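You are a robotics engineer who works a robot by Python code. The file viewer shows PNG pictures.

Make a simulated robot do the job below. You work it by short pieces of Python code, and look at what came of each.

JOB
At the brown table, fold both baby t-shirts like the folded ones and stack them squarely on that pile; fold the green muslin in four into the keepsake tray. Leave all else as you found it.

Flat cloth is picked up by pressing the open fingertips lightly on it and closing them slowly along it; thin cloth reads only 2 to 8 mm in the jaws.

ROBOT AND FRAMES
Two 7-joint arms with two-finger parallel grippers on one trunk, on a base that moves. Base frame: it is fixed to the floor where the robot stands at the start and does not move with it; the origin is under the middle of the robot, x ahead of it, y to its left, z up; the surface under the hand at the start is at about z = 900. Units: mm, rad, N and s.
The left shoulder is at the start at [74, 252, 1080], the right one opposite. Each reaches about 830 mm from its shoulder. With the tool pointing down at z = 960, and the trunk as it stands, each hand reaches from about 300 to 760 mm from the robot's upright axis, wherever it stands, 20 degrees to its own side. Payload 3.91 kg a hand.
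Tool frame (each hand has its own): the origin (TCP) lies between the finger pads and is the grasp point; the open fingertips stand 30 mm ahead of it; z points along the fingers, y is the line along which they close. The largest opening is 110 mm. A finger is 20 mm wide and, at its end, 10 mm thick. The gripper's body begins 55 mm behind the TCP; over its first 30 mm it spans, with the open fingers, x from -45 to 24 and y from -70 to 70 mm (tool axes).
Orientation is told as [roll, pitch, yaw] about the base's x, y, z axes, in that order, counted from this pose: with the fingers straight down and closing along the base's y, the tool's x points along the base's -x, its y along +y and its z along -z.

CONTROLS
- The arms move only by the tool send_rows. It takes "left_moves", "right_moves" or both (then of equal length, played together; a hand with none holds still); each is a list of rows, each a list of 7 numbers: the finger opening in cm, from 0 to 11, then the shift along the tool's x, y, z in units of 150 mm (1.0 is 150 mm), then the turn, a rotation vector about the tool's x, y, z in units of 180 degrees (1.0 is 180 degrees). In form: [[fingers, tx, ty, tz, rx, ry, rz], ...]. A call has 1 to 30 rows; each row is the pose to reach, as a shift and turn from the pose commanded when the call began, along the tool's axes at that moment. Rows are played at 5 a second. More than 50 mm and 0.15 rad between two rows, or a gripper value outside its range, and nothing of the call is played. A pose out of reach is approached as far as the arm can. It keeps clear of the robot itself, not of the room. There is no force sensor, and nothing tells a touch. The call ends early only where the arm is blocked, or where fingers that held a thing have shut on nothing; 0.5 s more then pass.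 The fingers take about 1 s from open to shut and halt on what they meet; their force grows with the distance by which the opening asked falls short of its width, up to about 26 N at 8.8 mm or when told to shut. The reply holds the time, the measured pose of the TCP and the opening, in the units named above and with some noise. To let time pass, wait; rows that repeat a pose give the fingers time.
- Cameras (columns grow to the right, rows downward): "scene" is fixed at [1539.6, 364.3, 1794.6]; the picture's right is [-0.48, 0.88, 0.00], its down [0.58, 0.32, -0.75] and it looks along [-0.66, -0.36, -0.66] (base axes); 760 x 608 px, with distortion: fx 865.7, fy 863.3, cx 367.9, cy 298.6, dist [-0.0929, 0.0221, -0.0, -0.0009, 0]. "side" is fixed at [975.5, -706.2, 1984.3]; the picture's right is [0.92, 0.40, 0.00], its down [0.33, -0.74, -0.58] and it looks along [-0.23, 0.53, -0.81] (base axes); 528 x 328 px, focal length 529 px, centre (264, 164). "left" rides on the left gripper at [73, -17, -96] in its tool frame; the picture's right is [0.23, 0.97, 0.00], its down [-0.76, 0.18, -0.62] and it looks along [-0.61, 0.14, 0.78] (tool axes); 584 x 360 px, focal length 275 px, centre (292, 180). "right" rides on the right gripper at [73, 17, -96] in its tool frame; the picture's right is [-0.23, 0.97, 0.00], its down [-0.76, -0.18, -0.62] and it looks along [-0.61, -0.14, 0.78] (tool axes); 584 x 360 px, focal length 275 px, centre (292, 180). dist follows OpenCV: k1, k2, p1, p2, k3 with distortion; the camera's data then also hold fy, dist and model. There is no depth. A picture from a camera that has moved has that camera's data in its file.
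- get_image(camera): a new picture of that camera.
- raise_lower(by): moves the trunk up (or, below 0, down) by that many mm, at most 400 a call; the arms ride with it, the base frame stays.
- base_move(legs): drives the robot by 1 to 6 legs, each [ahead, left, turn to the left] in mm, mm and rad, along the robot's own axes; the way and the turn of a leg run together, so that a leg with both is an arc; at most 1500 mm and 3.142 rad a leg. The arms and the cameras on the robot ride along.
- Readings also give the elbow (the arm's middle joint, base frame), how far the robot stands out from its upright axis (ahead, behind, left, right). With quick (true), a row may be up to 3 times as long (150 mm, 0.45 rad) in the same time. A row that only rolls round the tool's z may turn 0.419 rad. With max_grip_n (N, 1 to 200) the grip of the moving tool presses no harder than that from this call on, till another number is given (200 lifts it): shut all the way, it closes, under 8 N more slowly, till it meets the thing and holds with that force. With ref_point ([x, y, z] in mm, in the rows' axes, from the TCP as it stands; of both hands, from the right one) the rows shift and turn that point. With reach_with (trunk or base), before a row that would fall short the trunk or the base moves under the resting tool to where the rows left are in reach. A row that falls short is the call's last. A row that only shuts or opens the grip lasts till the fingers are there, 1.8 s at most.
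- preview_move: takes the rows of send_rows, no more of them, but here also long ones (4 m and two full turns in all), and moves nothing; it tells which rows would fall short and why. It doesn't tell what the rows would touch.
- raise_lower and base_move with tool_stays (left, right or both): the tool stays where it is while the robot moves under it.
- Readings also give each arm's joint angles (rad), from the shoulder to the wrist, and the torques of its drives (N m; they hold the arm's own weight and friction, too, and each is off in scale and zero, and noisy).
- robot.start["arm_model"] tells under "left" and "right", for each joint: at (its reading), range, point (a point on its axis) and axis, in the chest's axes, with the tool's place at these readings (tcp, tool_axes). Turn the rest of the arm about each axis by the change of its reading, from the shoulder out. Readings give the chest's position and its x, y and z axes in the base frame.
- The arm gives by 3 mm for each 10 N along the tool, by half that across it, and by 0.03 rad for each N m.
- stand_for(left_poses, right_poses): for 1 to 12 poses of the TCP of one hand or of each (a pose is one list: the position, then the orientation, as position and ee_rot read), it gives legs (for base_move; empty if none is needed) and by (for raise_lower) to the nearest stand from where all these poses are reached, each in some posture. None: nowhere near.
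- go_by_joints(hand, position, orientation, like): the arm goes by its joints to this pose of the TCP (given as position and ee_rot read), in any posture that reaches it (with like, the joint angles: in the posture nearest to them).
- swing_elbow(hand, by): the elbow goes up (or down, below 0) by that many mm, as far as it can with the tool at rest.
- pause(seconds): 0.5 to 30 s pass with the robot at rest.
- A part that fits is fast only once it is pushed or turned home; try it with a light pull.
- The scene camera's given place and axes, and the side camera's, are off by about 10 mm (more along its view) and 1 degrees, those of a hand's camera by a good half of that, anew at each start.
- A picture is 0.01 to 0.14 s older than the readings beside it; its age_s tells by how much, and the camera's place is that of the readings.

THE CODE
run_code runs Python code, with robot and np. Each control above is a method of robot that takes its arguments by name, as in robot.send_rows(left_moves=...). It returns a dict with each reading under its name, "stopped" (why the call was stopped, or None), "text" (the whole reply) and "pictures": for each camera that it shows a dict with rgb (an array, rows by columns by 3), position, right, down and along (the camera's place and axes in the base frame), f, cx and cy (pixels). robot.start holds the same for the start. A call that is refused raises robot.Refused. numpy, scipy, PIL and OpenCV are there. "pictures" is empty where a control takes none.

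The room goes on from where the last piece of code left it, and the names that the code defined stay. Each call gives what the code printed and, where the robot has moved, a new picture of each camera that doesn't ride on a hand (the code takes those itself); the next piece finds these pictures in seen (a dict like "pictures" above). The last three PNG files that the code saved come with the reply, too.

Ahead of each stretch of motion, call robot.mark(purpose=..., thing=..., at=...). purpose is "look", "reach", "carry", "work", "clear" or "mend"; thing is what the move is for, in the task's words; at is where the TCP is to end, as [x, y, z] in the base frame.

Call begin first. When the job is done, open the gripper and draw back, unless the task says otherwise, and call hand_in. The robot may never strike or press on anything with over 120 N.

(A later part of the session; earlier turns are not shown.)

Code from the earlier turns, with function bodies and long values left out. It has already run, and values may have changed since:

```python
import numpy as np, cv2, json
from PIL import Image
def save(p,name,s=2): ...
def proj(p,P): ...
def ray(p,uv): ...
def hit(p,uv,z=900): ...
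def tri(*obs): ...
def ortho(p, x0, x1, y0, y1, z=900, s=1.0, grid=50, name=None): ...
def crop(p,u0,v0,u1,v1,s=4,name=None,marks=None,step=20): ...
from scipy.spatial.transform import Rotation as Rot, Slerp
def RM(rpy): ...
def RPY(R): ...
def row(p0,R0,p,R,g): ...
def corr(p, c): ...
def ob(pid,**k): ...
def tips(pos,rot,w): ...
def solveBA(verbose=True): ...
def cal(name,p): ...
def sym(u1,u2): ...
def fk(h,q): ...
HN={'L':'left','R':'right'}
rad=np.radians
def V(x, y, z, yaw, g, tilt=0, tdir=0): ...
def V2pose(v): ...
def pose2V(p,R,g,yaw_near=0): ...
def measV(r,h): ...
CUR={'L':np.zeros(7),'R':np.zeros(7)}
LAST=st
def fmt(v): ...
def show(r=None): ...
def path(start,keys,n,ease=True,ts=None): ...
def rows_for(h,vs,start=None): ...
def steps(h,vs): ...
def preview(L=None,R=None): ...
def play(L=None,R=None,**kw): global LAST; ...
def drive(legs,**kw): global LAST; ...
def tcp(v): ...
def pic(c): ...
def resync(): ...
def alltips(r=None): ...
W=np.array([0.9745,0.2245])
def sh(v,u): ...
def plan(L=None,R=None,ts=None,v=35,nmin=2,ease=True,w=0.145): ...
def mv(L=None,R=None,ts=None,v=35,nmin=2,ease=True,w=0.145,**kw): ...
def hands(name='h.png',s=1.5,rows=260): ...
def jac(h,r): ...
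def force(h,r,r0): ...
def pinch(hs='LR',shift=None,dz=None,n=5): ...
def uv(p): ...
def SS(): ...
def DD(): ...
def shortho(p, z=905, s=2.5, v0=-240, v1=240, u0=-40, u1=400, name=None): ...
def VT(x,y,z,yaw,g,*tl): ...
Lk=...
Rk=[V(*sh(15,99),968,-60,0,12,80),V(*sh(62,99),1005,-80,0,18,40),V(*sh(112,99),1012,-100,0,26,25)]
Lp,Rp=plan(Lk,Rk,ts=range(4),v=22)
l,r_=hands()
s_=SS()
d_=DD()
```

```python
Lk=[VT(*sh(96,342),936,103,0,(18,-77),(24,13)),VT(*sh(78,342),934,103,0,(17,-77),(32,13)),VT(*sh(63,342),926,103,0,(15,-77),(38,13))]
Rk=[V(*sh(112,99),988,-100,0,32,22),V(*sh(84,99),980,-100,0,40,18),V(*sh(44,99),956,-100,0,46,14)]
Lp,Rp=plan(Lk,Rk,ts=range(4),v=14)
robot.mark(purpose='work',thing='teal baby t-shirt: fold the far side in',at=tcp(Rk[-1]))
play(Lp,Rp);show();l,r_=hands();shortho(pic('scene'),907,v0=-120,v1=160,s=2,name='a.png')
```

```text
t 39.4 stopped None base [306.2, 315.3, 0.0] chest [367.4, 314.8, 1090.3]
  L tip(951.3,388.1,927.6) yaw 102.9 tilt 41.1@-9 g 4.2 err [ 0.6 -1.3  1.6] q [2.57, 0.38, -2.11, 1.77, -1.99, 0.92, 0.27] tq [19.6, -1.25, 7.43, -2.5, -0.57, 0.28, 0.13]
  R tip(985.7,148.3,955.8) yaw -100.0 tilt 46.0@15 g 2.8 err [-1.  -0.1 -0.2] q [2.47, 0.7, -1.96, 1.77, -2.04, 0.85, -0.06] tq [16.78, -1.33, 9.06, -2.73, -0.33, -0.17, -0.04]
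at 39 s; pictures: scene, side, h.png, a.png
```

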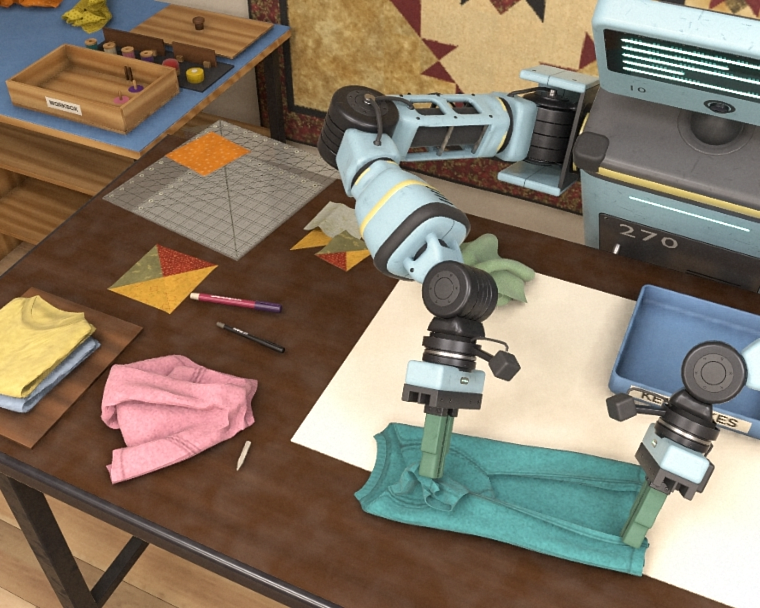

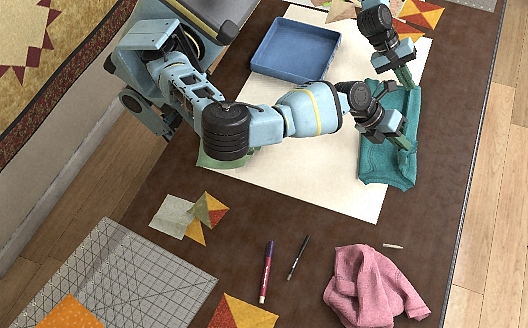

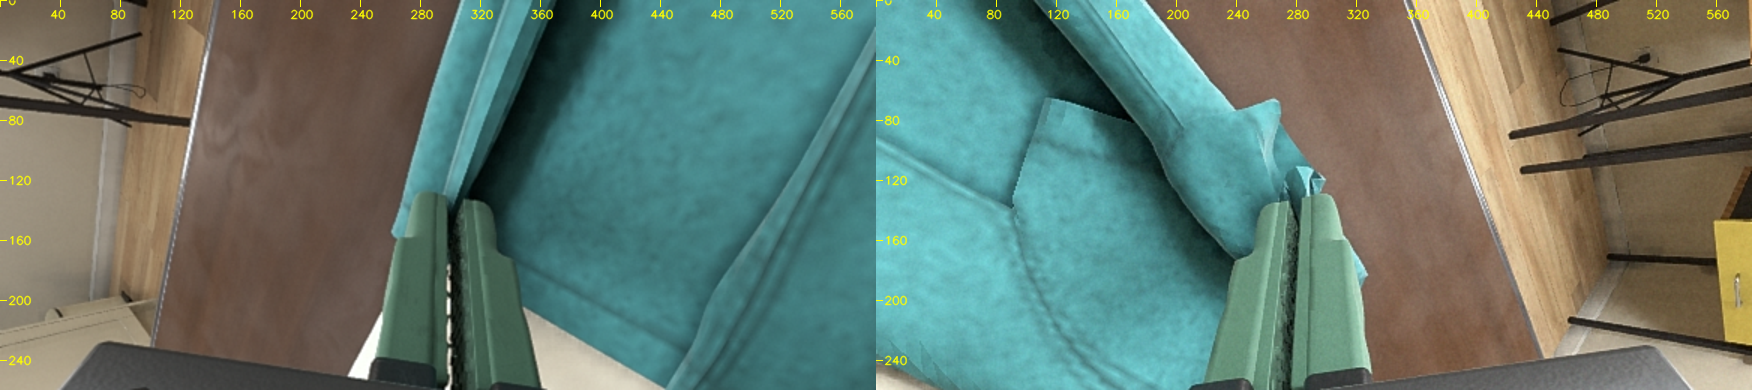

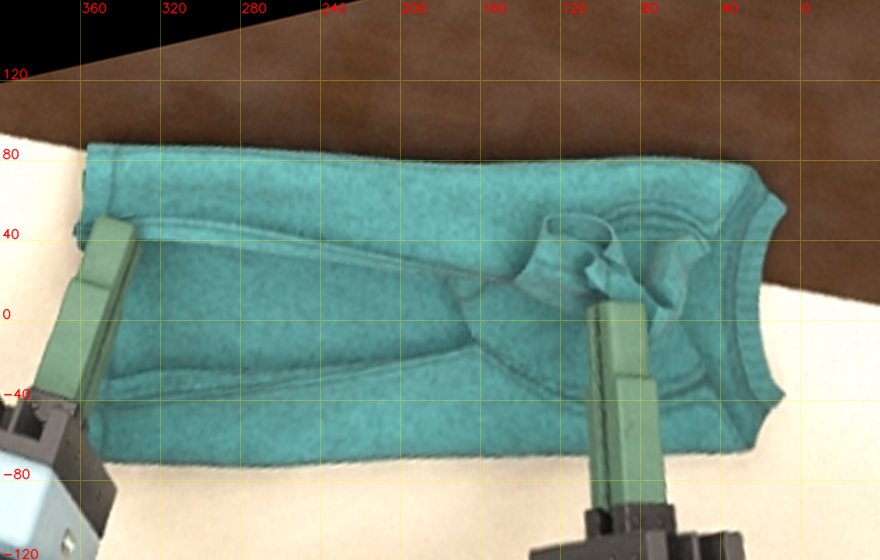

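```python
Lk=[VT(*sh(60,342),922,103,0,(14,-77),(41,13)),VT(*sh(58,342),920,103,0,(12,-77),(43,13))]
Rk=[V(*sh(22,101),950,-104,0,52,14),V(*sh(0,102),936,-106,0,54,14)]
Lp,Rp=plan(Lk,Rk,ts=range(3),v=10)
play(Lp,Rp);show();l,r_=hands();shortho(pic('scene'),907,v0=-120,v1=160,s=2,name='a.png')
```

```text
t 41.3 stopped None base [306.2, 315.3, 0.0] chest [367.4, 314.9, 1090.5]
  L tip(946.3,386.3,921.1) yaw 103.1 tilt 44.8@-3 g 4.2 err [ 0.6 -2.   1.1] q [2.56, 0.34, -2.13, 1.82, -2.11, 1.01, 0.4] tq [19.41, -0.11, 6.68, -2.94, -0.67, 0.37, -0.04]
  R tip(942.6,141.8,935.6) yaw -106.0 tilt 53.9@14 g 2.8 err [-0.5  0.4 -0.4] q [2.39, 0.83, -1.95, 2.04, -2.44, 0.91, 0.32] tq [15.0, 0.01, 9.07, -0.97, -0.53, 0.15, 0.07]
at 41 s; pictures: scene, side, h.png, a.png
```

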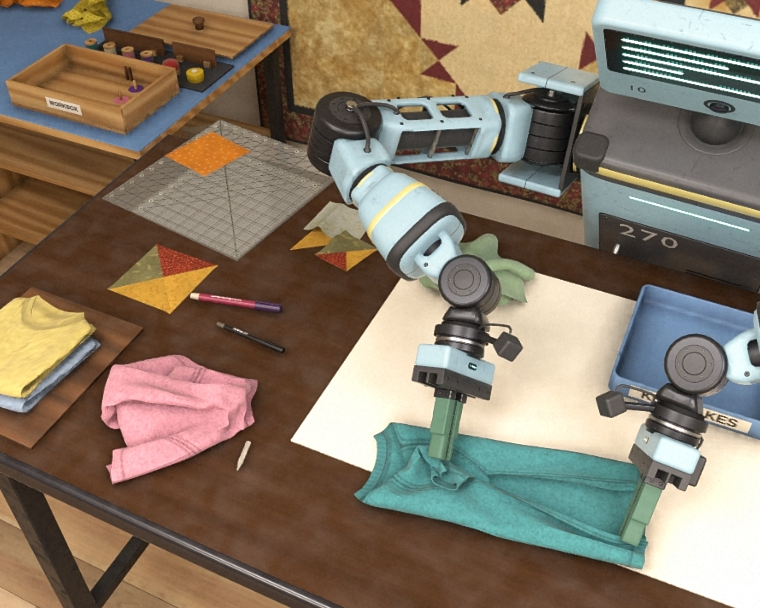

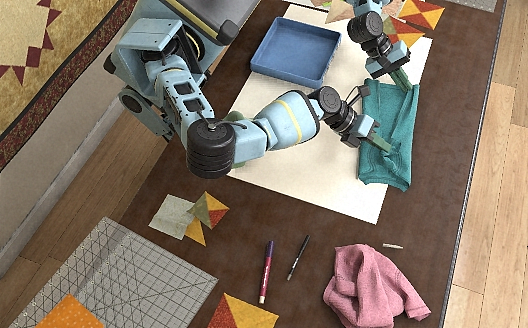

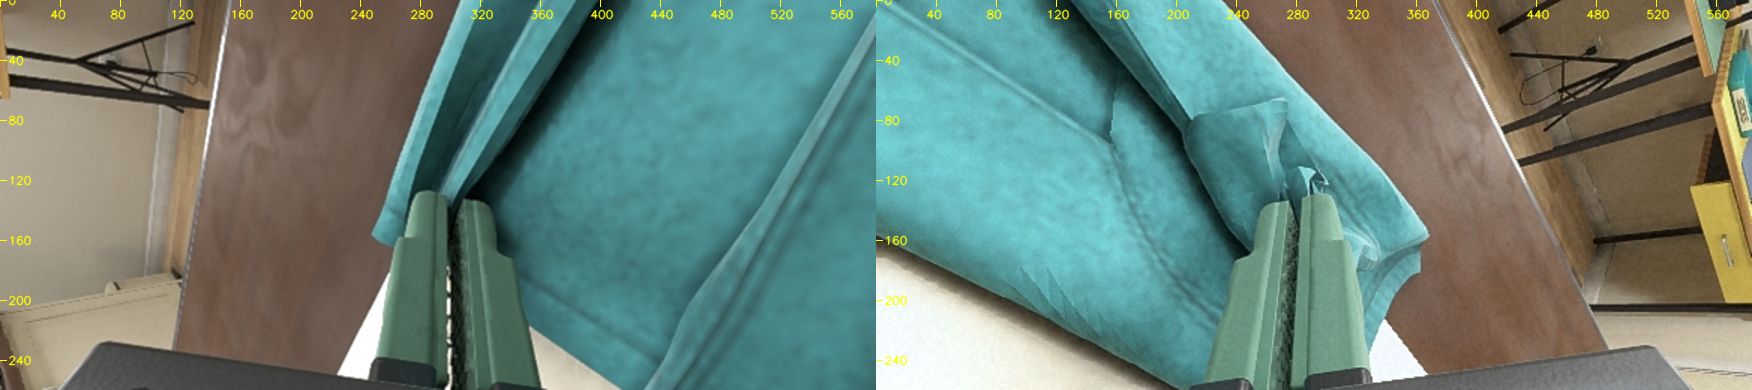

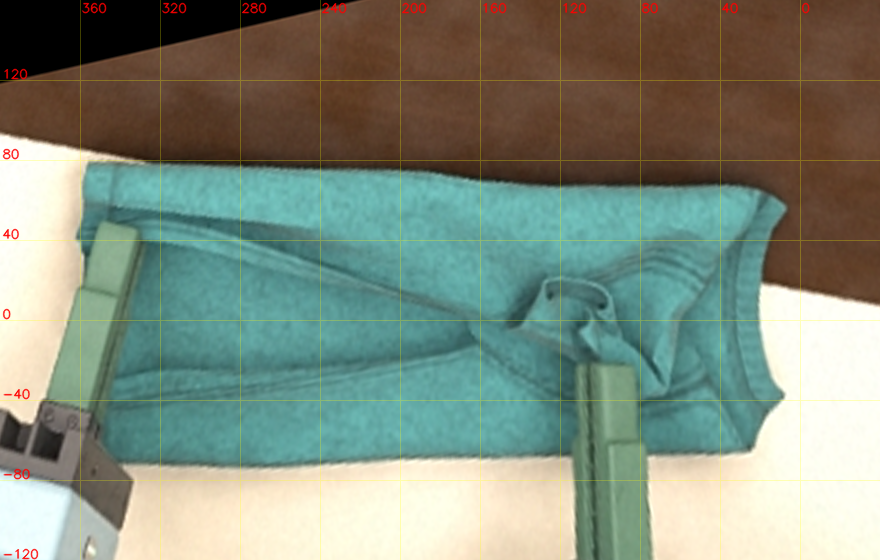

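```python
Lk=[VT(*sh(64,342),925,103,0,(12,-77),(43,13)),VT(*sh(66,342),924,103,0,(12,-77),(43,13))]
Rk=[V(*sh(22,101),948,-104,0,52,14),V(*sh(38,101),948,-104,0,50,14)]
mv(Lk,Rk,ts=range(3),v=12)
robot.mark(purpose='clear',thing='teal baby t-shirt',at=tcp(V(*sh(0,101),975,-104,30,35,14)))
Lk=[VT(*sh(65,342),924,103,16,(12,-77),(43,13))]*2+[VT(*sh(54,342),925,103,16,(12,-77),(41,13)),VT(*sh(40,342),927,103,16,(10,-77),(36,13)),VT(*sh(26,342),933,103,18,(8,-77),(30,13)),VT(*sh(14,335),946,103,22,(6,-77),(24,13)),VT(*sh(4,325),962,103,26,(4,-77),(18,13))]
Rk=[V(*sh(38,101),948,-104,22,50,14)]*2+[V(*sh(28,101),950,-104,26,48,14),V(*sh(16,101),954,-104,28,44,14),V(*sh(6,101),962,-104,30,40,14),V(*sh(0,101),972,-104,30,35,14),V(*sh(-2,101),982,-104,30,30,14)]
play(Lk,Rk);show();l,r_=hands();shortho(pic('scene'),907,v0=-120,v1=160,s=2,name='a.png')
```

```text
t 49.4 stopped None base [306.2, 315.4, 0.0] chest [367.4, 314.8, 1090.5]
  L tip(897.1,358.2,963.2) yaw 103.0 tilt 18.6@-0 g 26.0 err [ 0.2 -1.4  1.2] q [2.61, 0.26, -1.96, 1.56, -1.39, 1.23, -0.1] tq [19.31, 0.85, 7.52, -3.59, -0.55, -0.13, -0.01]
  R tip(940.6,139.7,981.3) yaw -104.3 tilt 29.9@14 g 29.8 err [-0.8 -0.2 -0.7] q [2.59, 0.67, -1.95, 1.73, -1.6, 1.07, -0.24] tq [16.58, -1.31, 8.99, -2.73, -0.24, -0.36, 0.07]
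at 49 s; pictures: scene, side, h.png, a.png
```

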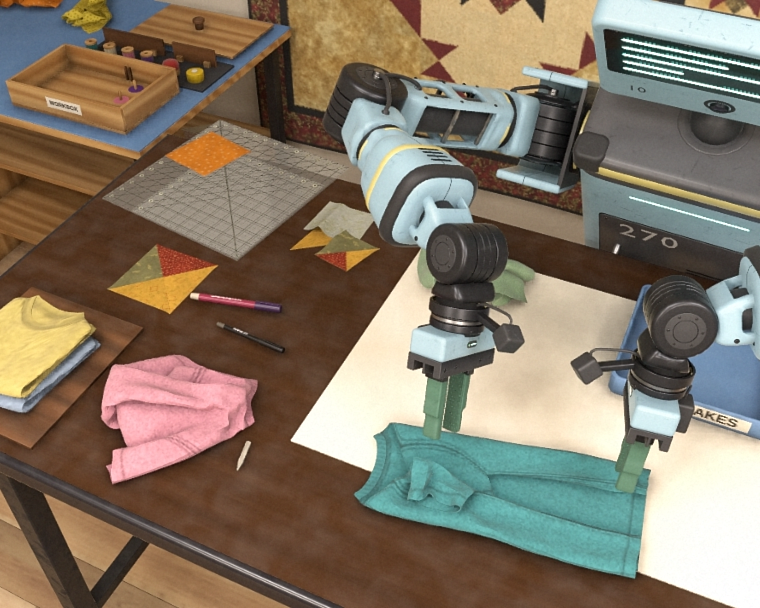

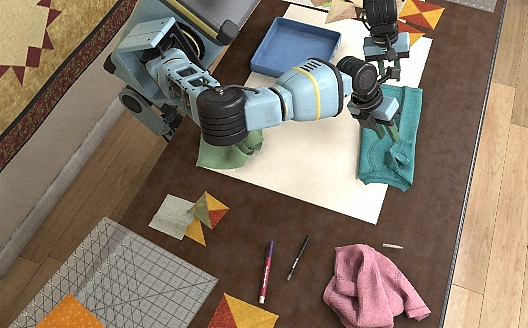

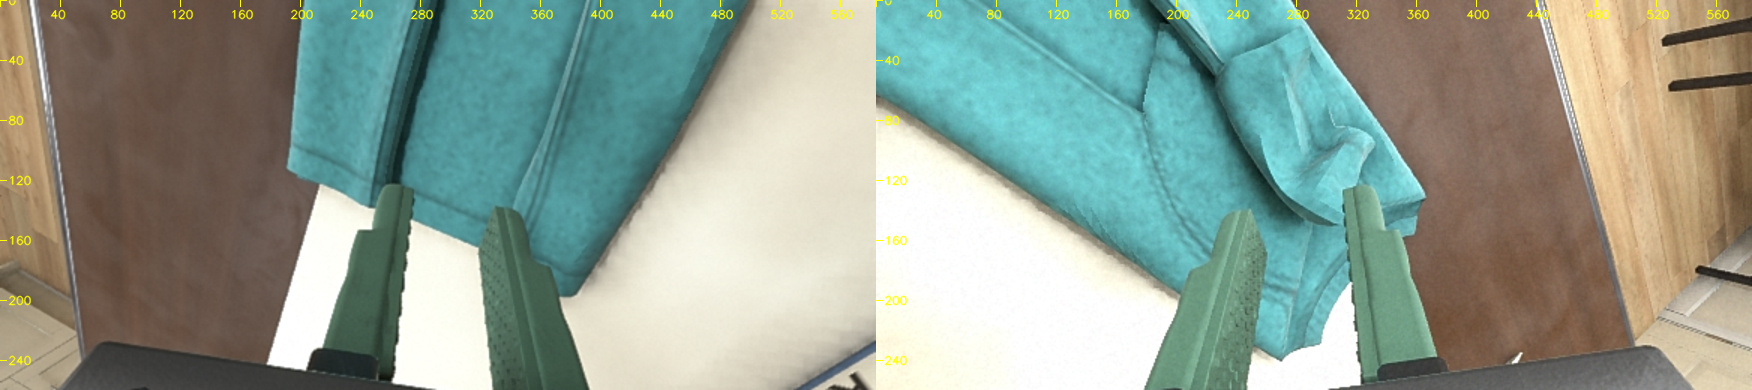

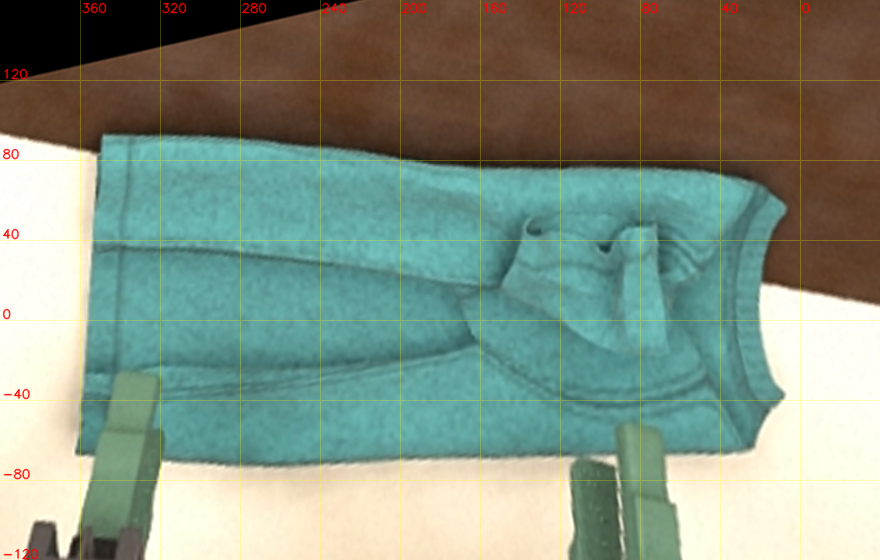

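```python
s_=SS();d_=DD()
a=crop(s_,380,440,500,530,7);b=crop(r_,200,0,380,180,3.5)
Image.fromarray(np.hstack([a,b])).save('a.png')
```

```text
at 49 s; pictures: a.png
```

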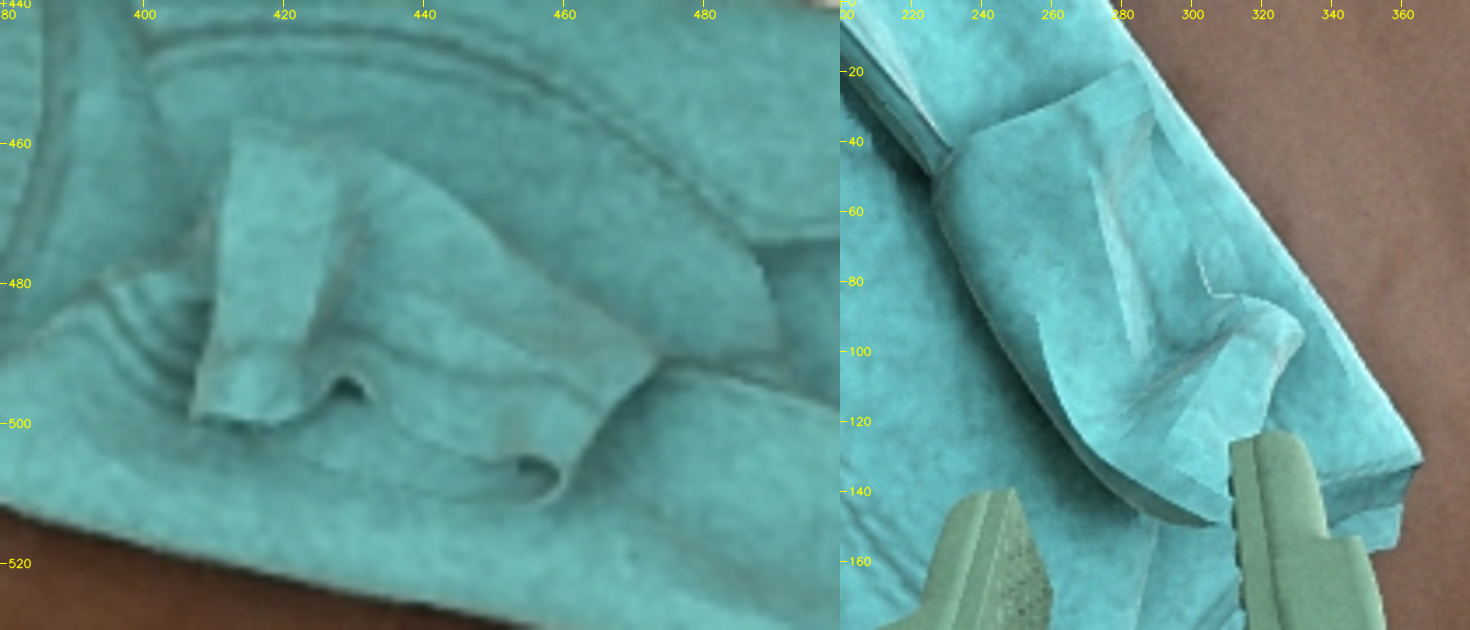

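```python
for nm,a,b in [('armpit',(231,42),(473,491)),('E',(283,17),(460,506)),('D',(331,96),(408,498)),('mid',(306,83),(429,493)),('foldtop',(300,148),(413,457)),('corner',(365,131),(368,507))]:
    X,e=tri((r_,a),(s_,b)); print(nm,X,e,uv(X))
```

```text
armpit [956.9 194.8 919. ] [1.7, 1.7] [ 25.4 150.9]
E [991.5 191.1 930.4] [1.2, 1.2] [ 58.3 139.6]
D [1002.8  127.9  920. ] [0.8, 0.8] [55.1 75.4]
mid [987.5 148.3 924.4] [0.4, 0.4] [44.8 98.8]
foldtop [956.1 113.1 936. ] [2.1, 2.1] [ 6.3 71.5]
corner [1025.7   81.8  904.6] [3.2, 3.2] [67.1 25.4]
at 49 s; pictures: none, as the robot has not moved
```

```python
Rk=[V(*sh(46,104),955,-80,36,6,13),V(*sh(50,104),914.5,-77,36,3,13)]
robot.mark(purpose='mend',thing='teal baby t-shirt: doubled-back sleeve',at=tcp(Rk[-1]))
mv(None,Rk,ts=[0,5,9],v=18);show()
r1=pic('right')
pinch('R',shift={'R':-8*W},n=4);show()
r2=pic('right')
Image.fromarray(np.hstack([crop(r1,100,0,460,260,2),crop(r2,100,0,460,260,2)])).save('a.png')
```

```text
t 51.8 stopped None base [306.2, 315.4, 0.0] chest [367.4, 314.9, 1090.5]
  L tip(897.1,358.0,963.4) yaw 103.0 tilt 18.7@-0 g 26.0 err [ 0.2 -1.6  1.4] q [2.61, 0.26, -1.96, 1.56, -1.39, 1.23, -0.1] tq [19.74, 0.89, 7.45, -3.1, -0.4, 0.02, 0.02]
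  R tip(990.8,154.7,914.2) yaw -77.2 tilt 3.2@15 g 36.8 err [-0.6  0.2 -0.3] q [2.33, 0.26, -1.88, 0.89, -1.26, 1.46, -1.21] tq [21.12, 1.0, 6.72, -1.95, 0.12, -0.08, 0.05]
t 53.3 stopped None base [306.2, 315.4, 0.0] chest [367.4, 314.9, 1090.5]
  L tip(897.1,358.1,963.4) yaw 103.0 tilt 18.7@-0 g 26.0 err [ 0.2 -1.5  1.4] q [2.61, 0.26, -1.96, 1.56, -1.4, 1.23, -0.1] tq [19.54, 0.55, 8.19, -2.66, -0.45, 0.11, -0.01]
  R tip(983.4,152.4,913.9) yaw -77.2 tilt 3.2@15 g 3.2 err [-0.2 -0.3 -0.6] q [2.34, 0.29, -1.88, 0.96, -1.27, 1.45, -1.18] tq [20.76, 0.07, 7.16, -2.42, 0.2, 0.01, 0.02]
at 53 s; pictures: scene, side, a.png
```

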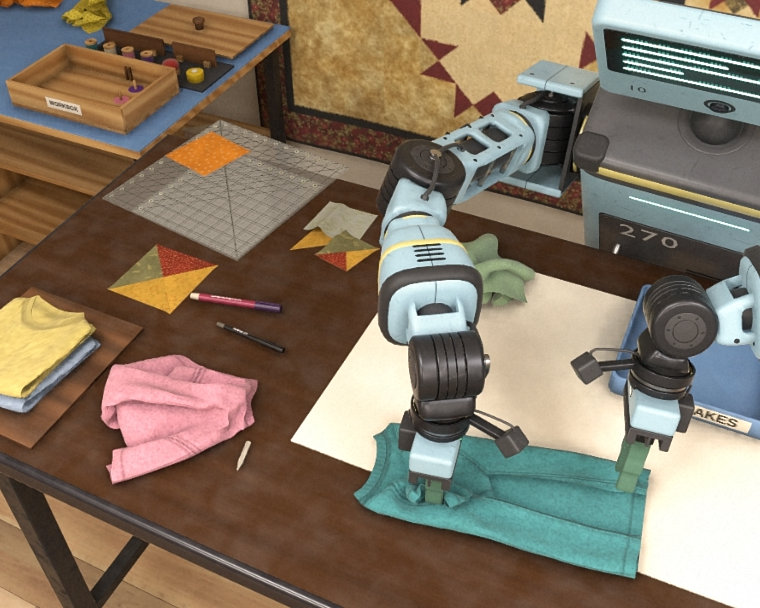

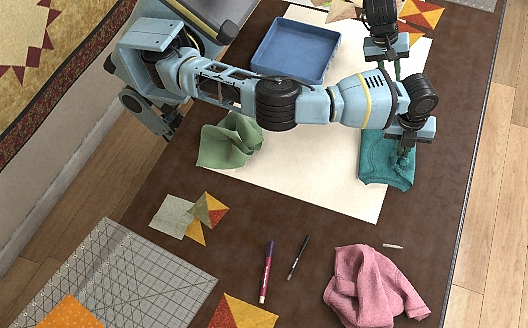

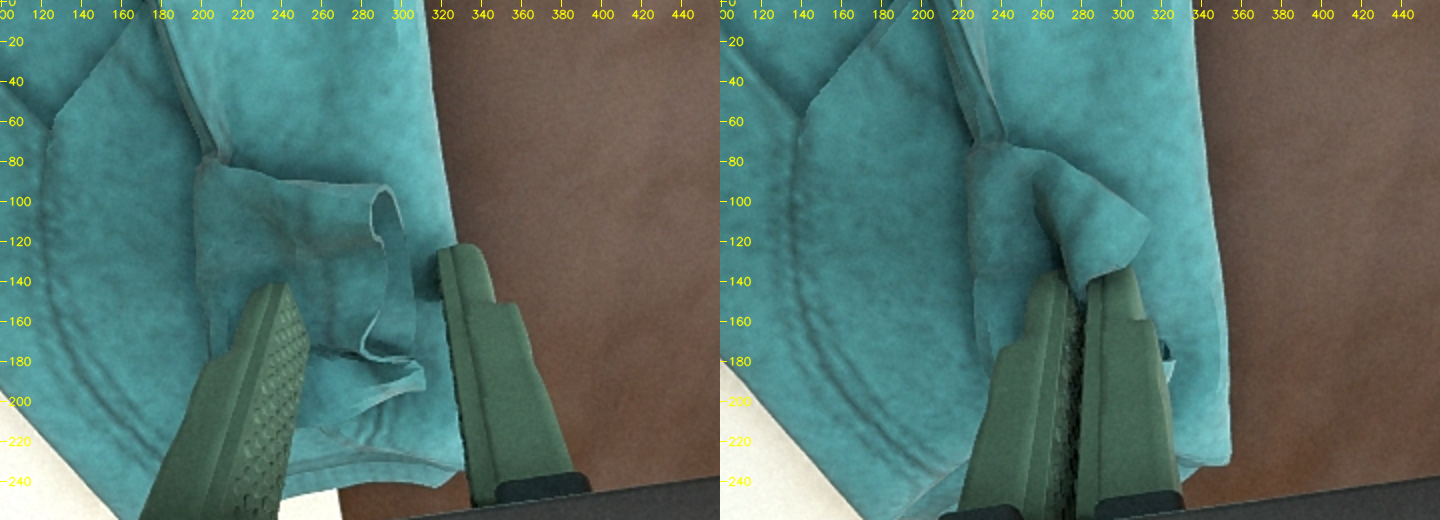

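```python
Rk=[V(*sh(38,106),940,-80,0,14,13),V(*sh(18,112),952,-88,0,30,10),V(*sh(-4,118),942,-97,0,42,5),V(*sh(-14,121),928,-102,0,46,0)]
mv(None,Rk,ts=range(5),v=14)
r1=pic('right');s1=pic('scene')
Rk=[V(*sh(-14,121),929,-102,22,46,0)]*2+[V(*sh(-26,122),927,-102,24,40,0),V(*sh(-40,123),924,-102,24,33,0),V(*sh(-54,124),925,-102,24,26,0),V(*sh(-68,125),934,-102,24,24,0),V(*sh(-76,128),950,-102,26,24,0),V(*sh(-80,132),968,-102,28,24,0)]
play(None,Rk);show()
r2=pic('right')
Image.fromarray(np.hstack([crop(r1,100,0,460,260,2),crop(r2,100,0,460,260,2)])).save('b.png')
shortho(pic('scene'),907,v0=-120,v1=160,s=2,name='a.png')
```

```text
t 58.6 stopped None base [306.2, 315.3, 0.0] chest [367.3, 314.9, 1090.6]
  L tip(897.4,358.1,963.2) yaw 103.1 tilt 18.7@-0 g 26.0 err [ 0.5 -1.5  1.2] q [2.61, 0.26, -1.96, 1.56, -1.4, 1.23, -0.1] tq [19.87, -0.12, 7.92, -3.19, -0.48, 0.04, -0.01]
  R tip(857.5,153.1,967.4) yaw -101.8 tilt 24.0@0 g 28.1 err [-0.9  0.4 -0.6] q [2.66, 0.66, -1.96, 1.97, -1.6, 1.25, -0.07] tq [14.69, -1.31, 8.49, -2.86, -0.21, -0.13, 0.01]
at 59 s; pictures: scene, side, b.png, a.png
```

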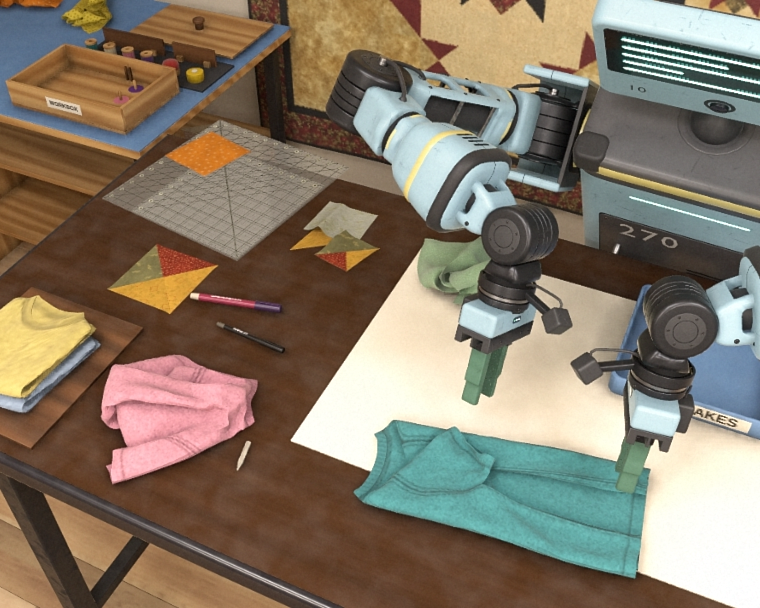

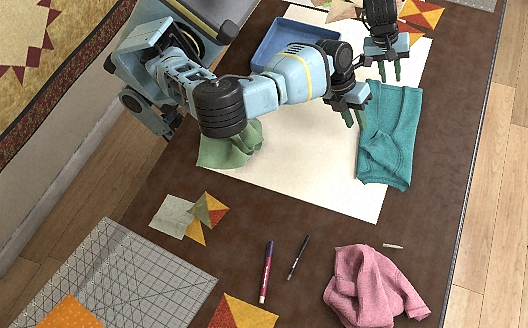

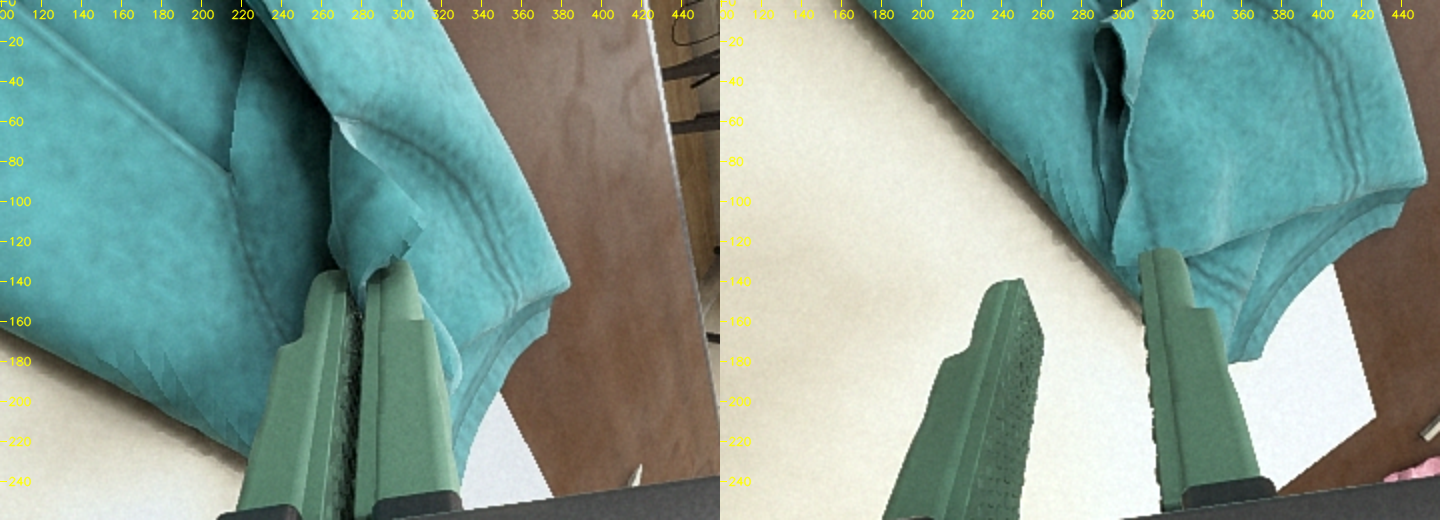

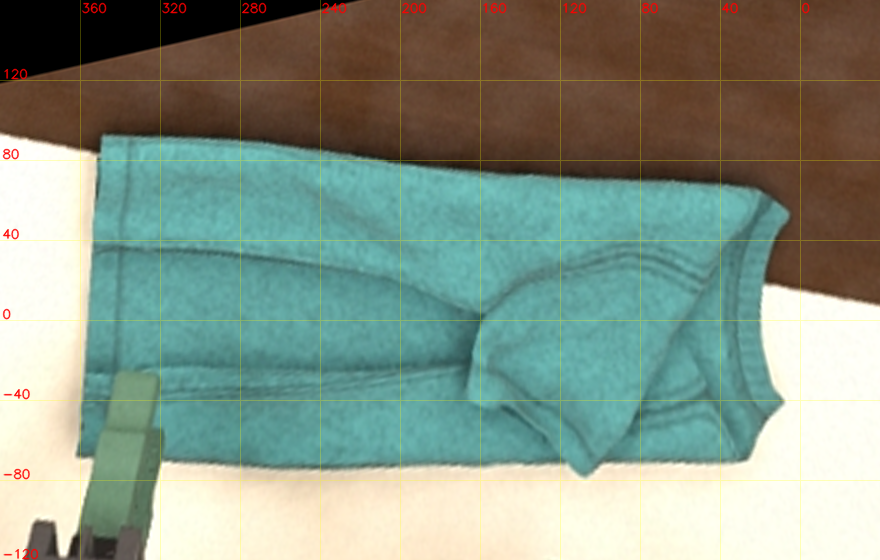

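```python
robot.mark(purpose='reach',thing='teal baby t-shirt: hem corners',at=tcp(V(*sh(72,337),915,193,34)))
drive([[8,-225,0]],tool_stays='both');show();resync()
hl=sh(72,336);hr=sh(-41,346)
Lk=[VT(*sh(66,333),965,170,34,(8,13),(2,-77)),VT(*hl,920,189,34,(5,9),(4,-81))]
Rk=[VT(*sh(-55,300),975,-150,34,(42,13),(2,-77)),VT(*hr,923,-171,34,(45,9),(4,-81))]
Lp,Rp=plan(Lk,Rk,ts=[0,6,10],v=30);print(len(Lp))
if preview(Lp,Rp):
    play(Lp,Rp);show();l,r_=hands();r0=LAST
```

```text
t 64.0 stopped None base [316.8, 91.4, -0.002] chest [375.6, 91.6, 1090.5]
  L tip(897.9,359.9,963.3) yaw 102.9 tilt 18.5@-0 g 26.0 err [1.  0.3 1.3] q [2.7, 0.83, -2.07, 1.8, -1.46, 1.23, -0.44] tq [17.57, -3.84, 8.53, -2.36, -0.44, 0.01, -0.1]
  R tip(858.8,154.6,967.9) yaw -101.9 tilt 24.0@0 g 28.1 err [ 0.4  1.9 -0.1] q [2.58, 0.02, -1.84, 1.55, -1.52, 1.3, 0.15] tq [16.38, 4.15, 8.09, -3.13, -0.23, -0.03, 0.03]
17
L max step [8.533 0.14 ]
R max step [19.548  0.106]
right hand would fall short: row 7, 8, 9, 10, 11, 12, 13, 14, 15, 16, 17 (row 7: the arm would meet the robot's body; short by 14.0 mm and 0.07 rad; no clear posture reaches the last pose from here; it does with the base 0.0 mm ahead and 100.0 to the left; with reach_with the robot looks for a place from which the rows are in reach)
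at 64 s; pictures: scene, side
```

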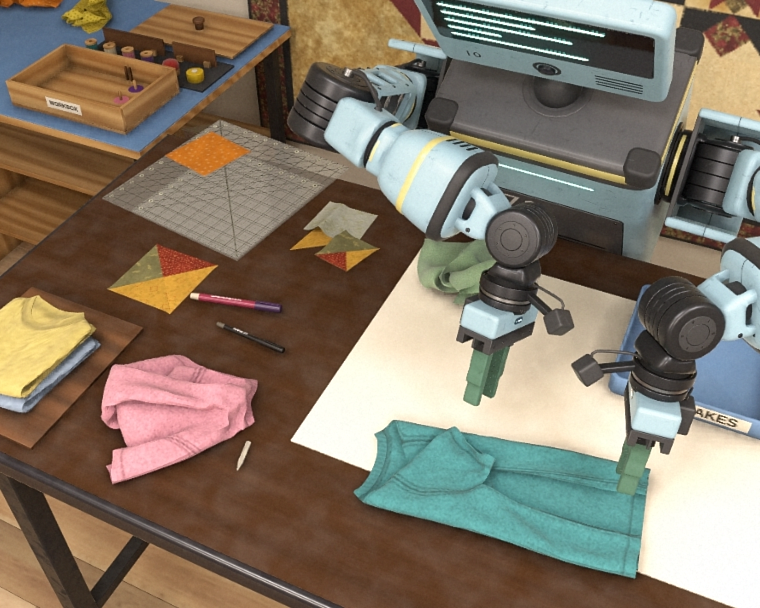

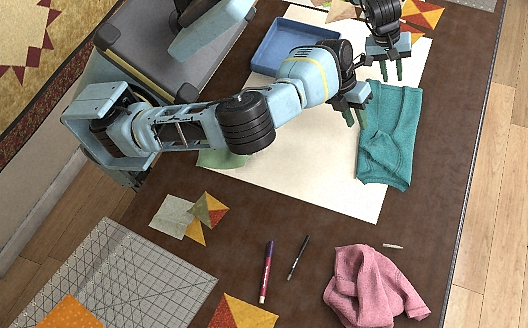

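```python
import re
def basepose(r=None):
    r=r or LAST; c=np.array(r['chest position']); a=np.array(r['chest axes'])[1]; th=np.arctan2(-a[0],a[1])
    return np.array([c[0]-57.2*np.cos(th),c[1]-57.2*np.sin(th),th])
def virt(v,b):
    # pose v as it would be for the arm if the base stood at b
    b1=basepose(); Rz=Rot.from_euler('z',b1[2]-b[2]).as_matrix(); v=np.array(v).copy()
    v[:3]=Rz@(v[:3]-[b[0],b[1],0])+[b1[0],b1[1],0]; v[3:5]=(Rz@[v[3],v[4],0])[:2]; v[5]+=b1[2]-b[2]; return v
def pv(L=None,R=None,b=None,n0=6,n=1,short=150):
    # keys; first n0 rows lead in
    k={}
    for h,ks in (('L',L),('R',R)):
        if ks is None: continue
        ks=[virt(v,b) if b is not None else v for v in ks]
        vs=path(CUR[h],ks[:1],n0,False)
        for a,c in zip(ks,ks[1:]): vs+=path(a,[c],n,False)
        k[HN[h]+'_moves']=rows_for(h,vs)
    t=robot.preview_move(**k)['text']
    return t if short is None else ' | '.join(x[:short] for x in re.split(r'(?=(?:left|right) hand would)',t) if x)
print(basepose())
Lg=VT(*hl,906,189,34,(5,9),(4,-81))
for yb in (91,140,190):
  for nm,Rg in [('edge45',VT(*hr,909,-171,34,(45,9))),('edge35',VT(*hr,909,-171,34,(35,9))),('diag40',VT(*sh(-48,346),909,-125,34,(40,55))),('diag30',VT(*sh(-48,346),909,-125,34,(30,55))),('mid40',VT(*sh(-45,346),909,-148,34,(40,32)))]:
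    print(yb,nm,pv([Lg],[Rg],[318,yb,0]))
```

```text
[ 3.18400073e+02  9.16915199e+01 -1.59999863e-03]
91 edge45 right hand would fall short: row 4, 5, 6 (row 4: the arm would meet the robot's body; short by 37.0 mm and 0.209 rad; no clear posture reaches the las
91 edge35 right hand would fall short: row 4, 5, 6 (row 4: the arm would meet the robot's body; short by 37.0 mm and 0.209 rad; no clear posture reaches the las
91 diag40 every row is in reach
91 diag30 right hand would fall short: row 5, 6 (row 5: the arm would meet the robot's body; short by 17.0 mm and 0.052 rad; no clear posture reaches the last p
91 mid40 right hand would fall short: row 5, 6 (row 5: the arm would meet the robot's body; short by 26.0 mm and 0.122 rad; no clear posture reaches the last p
140 edge45 right hand would fall short: row 5, 6 (row 5: the arm would meet the robot's body; short by 14.0 mm and 0.105 rad; no clear posture reaches the last p
140 edge35 right hand would fall short: row 5, 6 (row 5: the arm would meet the robot's body; short by 28.0 mm and 0.209 rad; no clear posture reaches the last p
140 diag40 every row is in reach
140 diag30 every row is in reach
140 mid40 every row is in reach
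190 edge45 every row is in reach
190 edge35 every row is in reach
190 diag40 every row is in reach
190 diag30 every row is in reach
190 mid40 every row is in reach
at 64 s; pictures: scene, side
```

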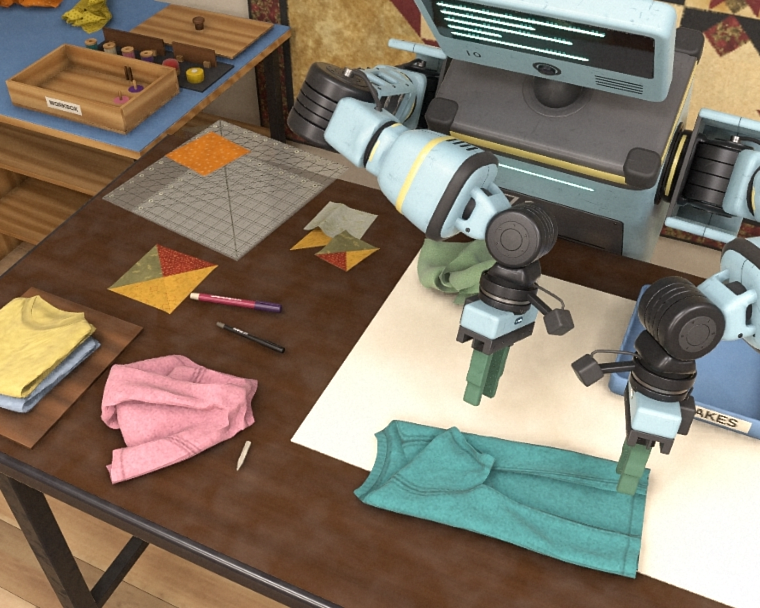

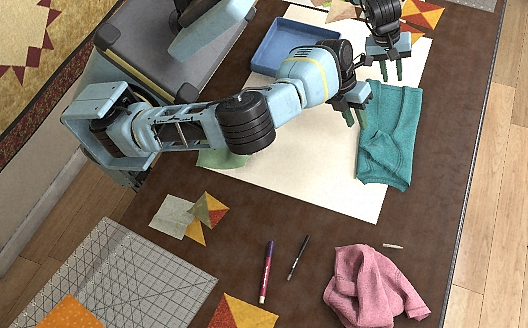

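```python
hl=sh(72,336);hr=sh(-50,354.5)
def arc(a,b,ang,Rz,z0=910):
    # a,b: (v,u) start and end; ang 0..180
    t=(1-np.cos(rad(ang)))/2; return (*sh(a[0]+(b[0]-a[0])*t,a[1]+(b[1]-a[1])*t),z0+Rz*np.sin(rad(ang)))
angs=[30,60,90,120,150,175]
Lf=[VT(*arc((72,325),(59,45),a,132),191,0,(t,9)) for a,t in zip(angs,[6,12,17,21,23,24])]
Rf=[VT(*arc((-46,345),(-55,52),a,136),y,0,(t,d)) for a,y,t,d in zip(angs,[-130,-142,-158,-175,-187,-192],[42,45,48,50,52,52],[52,40,25,12,5,3])]
print(pv([VT(*hl,906,189,34,(5,9),(4,-81))]+Lf,[VT(*hr,909,-125,34,(40,55))]+Rf,n=3,short=300))
```

```text
every row is in reach
at 64 s; pictures: scene, side
```

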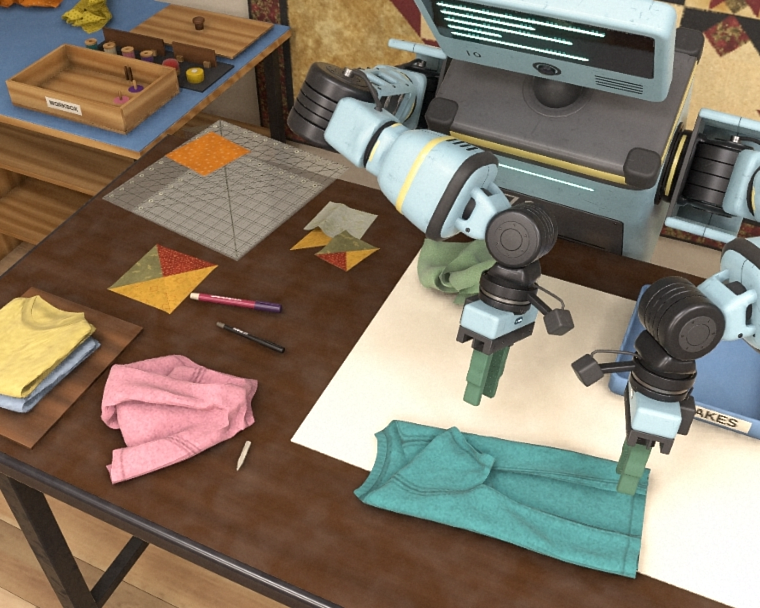

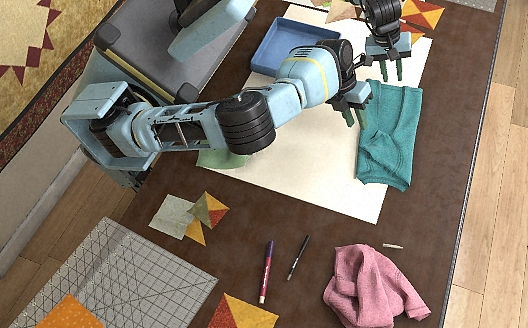

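```python
Lk=[VT(*sh(64,333),962,170,34,(6,13),(2,-77)),VT(*hl,921,189,34,(5,9),(4,-81))]
Rk=[VT(*sh(-58,300),965,-120,34,(38,48)),VT(*hr,924,-125,34,(40,55))]
Lp,Rp=plan(Lk,Rk,ts=[0,6,10],v=30);print(len(Lp))
play(Lp,Rp);show();l,r_=hands();r0=LAST
```

```text
17
t 68.4 stopped None base [316.8, 91.4, -0.002] chest [375.8, 91.7, 1089.7]
  L tip(960.3,384.9,921.3) yaw 188.7 tilt 6.6@-30 g 32.8 err [-0.5 -0.7  0.3] q [2.5, 0.65, -2.06, 1.27, -1.21, 1.32, 0.67] tq [20.54, -3.07, 7.55, -2.15, -0.28, -0.02, -0.02]
  R tip(837.3,373.4,928.2) yaw -124.7 tilt 40.1@55 g 34.2 err [-0.4 -2.8  4.2] q [2.08, -0.26, -1.47, 1.25, -2.03, 1.07, 0.63] tq [16.12, 0.84, 8.78, 0.81, -0.27, -0.59, 0.1]
at 68 s; pictures: scene, side, h.png
```

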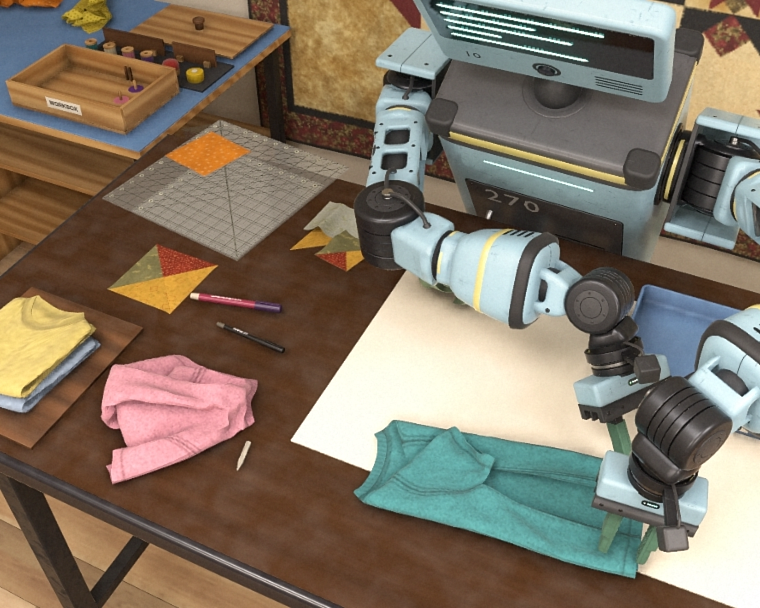

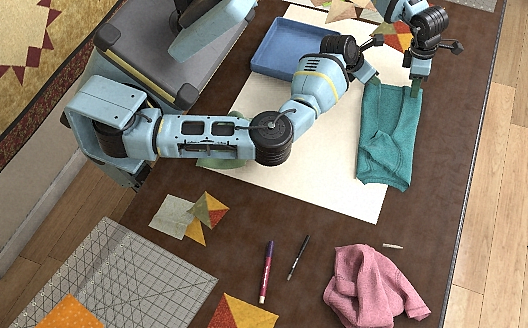

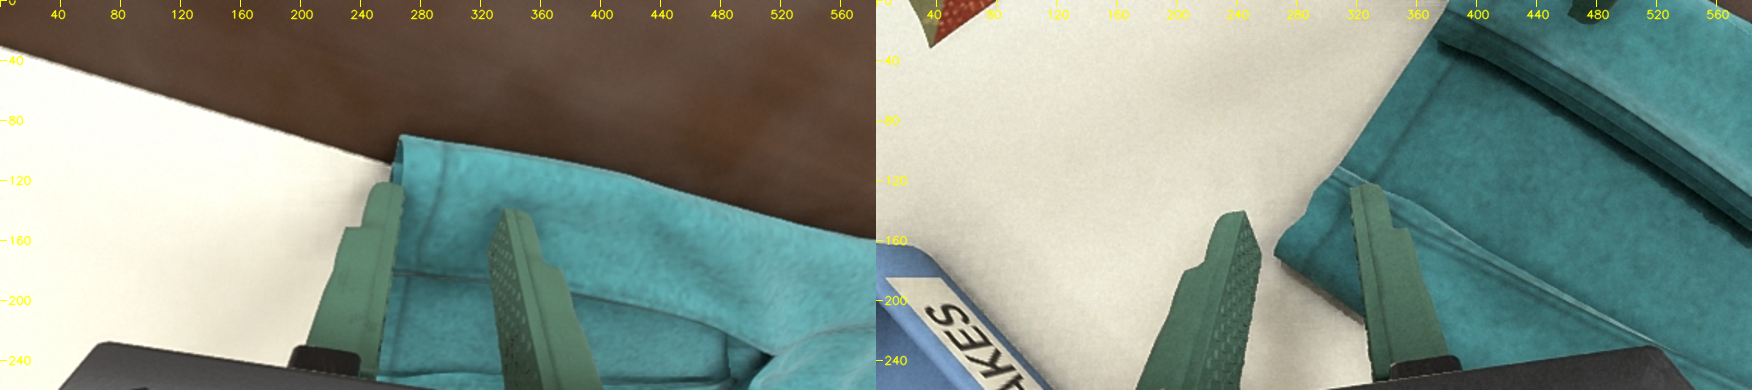

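```python
print(LAST['text'][:100],LAST['right_elbow'],LAST['left_elbow'])
def armpts(h,r=None):
    r=r or LAST; p,R,pts=fk(HN[h],r[HN[h]+'_joint angles']); return (pts@np.array(r['chest axes'])+r['chest position']).round(0)
print(armpts('R'))
print('L flap',[uv(hit(l,q,911)) for q in [(267,90),(267,180)]],'base',[uv(hit(l,q,903)) for q in [(261,118),(260,185),(254,240)]])
print('R',[uv(hit(r_,q,906)) for q in [(265,168),(308,110),(380,10),(322,210)]])
crop(l,220,60,400,260,4,'a.png')
```

```text
t: 68.4
left_position: [957.3, 386.6, 951.1]
left_ee_rot: [0.072, 0.089, -2.986]
left_gripper_width: [706.0, -46.0, 1070.9] [659.0, 525.0, 1171.0]
[[ 393.  -90. 1079.]
 [ 393. -160. 1079.]
 [ 489. -135. 1076.]
 [ 706.  -46. 1071.]
 [ 742.   50. 1078.]
 [ 756.  258. 1097.]
 [ 776.  287. 1055.]]
L flap [array([ 96. , 354.4]), array([ 41.7, 348.9])] base [array([ 77.9, 355.8]), array([ 31.9, 352.4]), array([-19.1, 352.5])]
R [array([-70.9, 360.9]), array([-27.1, 357.1]), array([ 44.1, 351.8]), array([-73.7, 317.8])]
at 68 s; pictures: a.png
```

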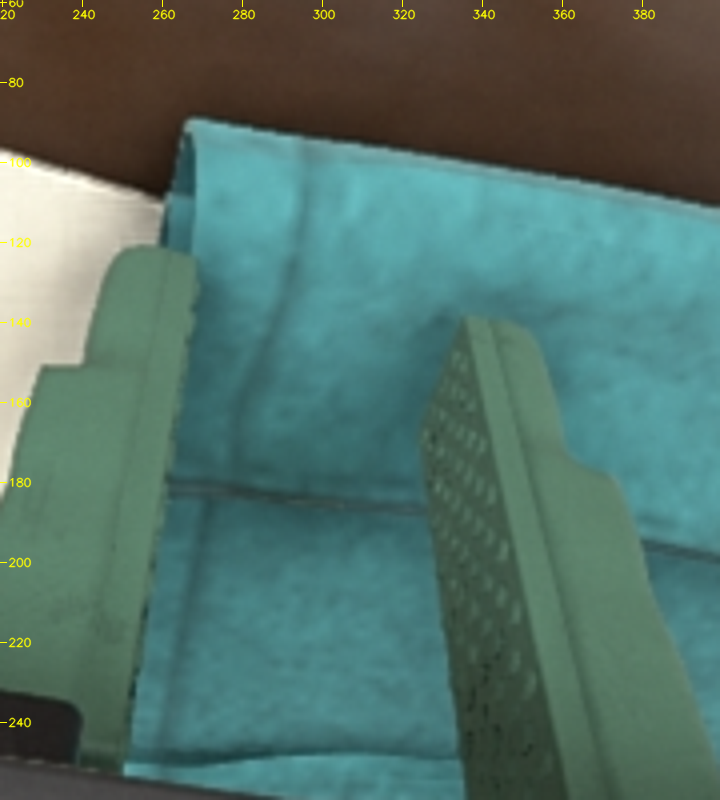

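```python
hl=sh(75,342);hr=sh(-52,353)
Lk=[VT(*hl,915,189,34,(5,9),(4,-81)),VT(*hl,903,189,34,(5,9),(4,-81))]
Rk=[VT(*hr,918,-125,34,(40,55)),VT(*hr,905,-125,34,(40,55))]
robot.mark(purpose='work',thing='teal baby t-shirt: pinch the hem',at=tcp(Lk[-1]))
mv(Lk,Rk,ts=[0,1,2],v=7);show();print([force(h,LAST,r0) for h in 'LR'])
l,r_=hands()
```

```text
t 69.8 stopped None base [316.8, 91.4, -0.002] chest [375.2, 91.5, 1089.8]
  L tip(962.1,391.0,907.3) yaw 188.8 tilt 6.8@-34 g 32.8 err [-0.2 -1.1  4.3] q [2.47, 0.66, -2.05, 1.25, -1.22, 1.3, 0.65] tq [16.85, -3.43, 5.83, -1.64, -0.04, 0.24, -0.1]
  R tip(835.4,372.0,911.8) yaw -124.5 tilt 40.4@55 g 34.2 err [-0.7 -2.3  6.8] q [2.05, -0.25, -1.5, 1.27, -2.06, 1.05, 0.64] tq [14.44, 0.1, 6.64, 0.97, 0.31, 0.08, 0.17]
[array([-0.6,  0.7,  6.5]), array([1.4, 0.1, 4.4])]
at 70 s; pictures: scene, side, h.png
```

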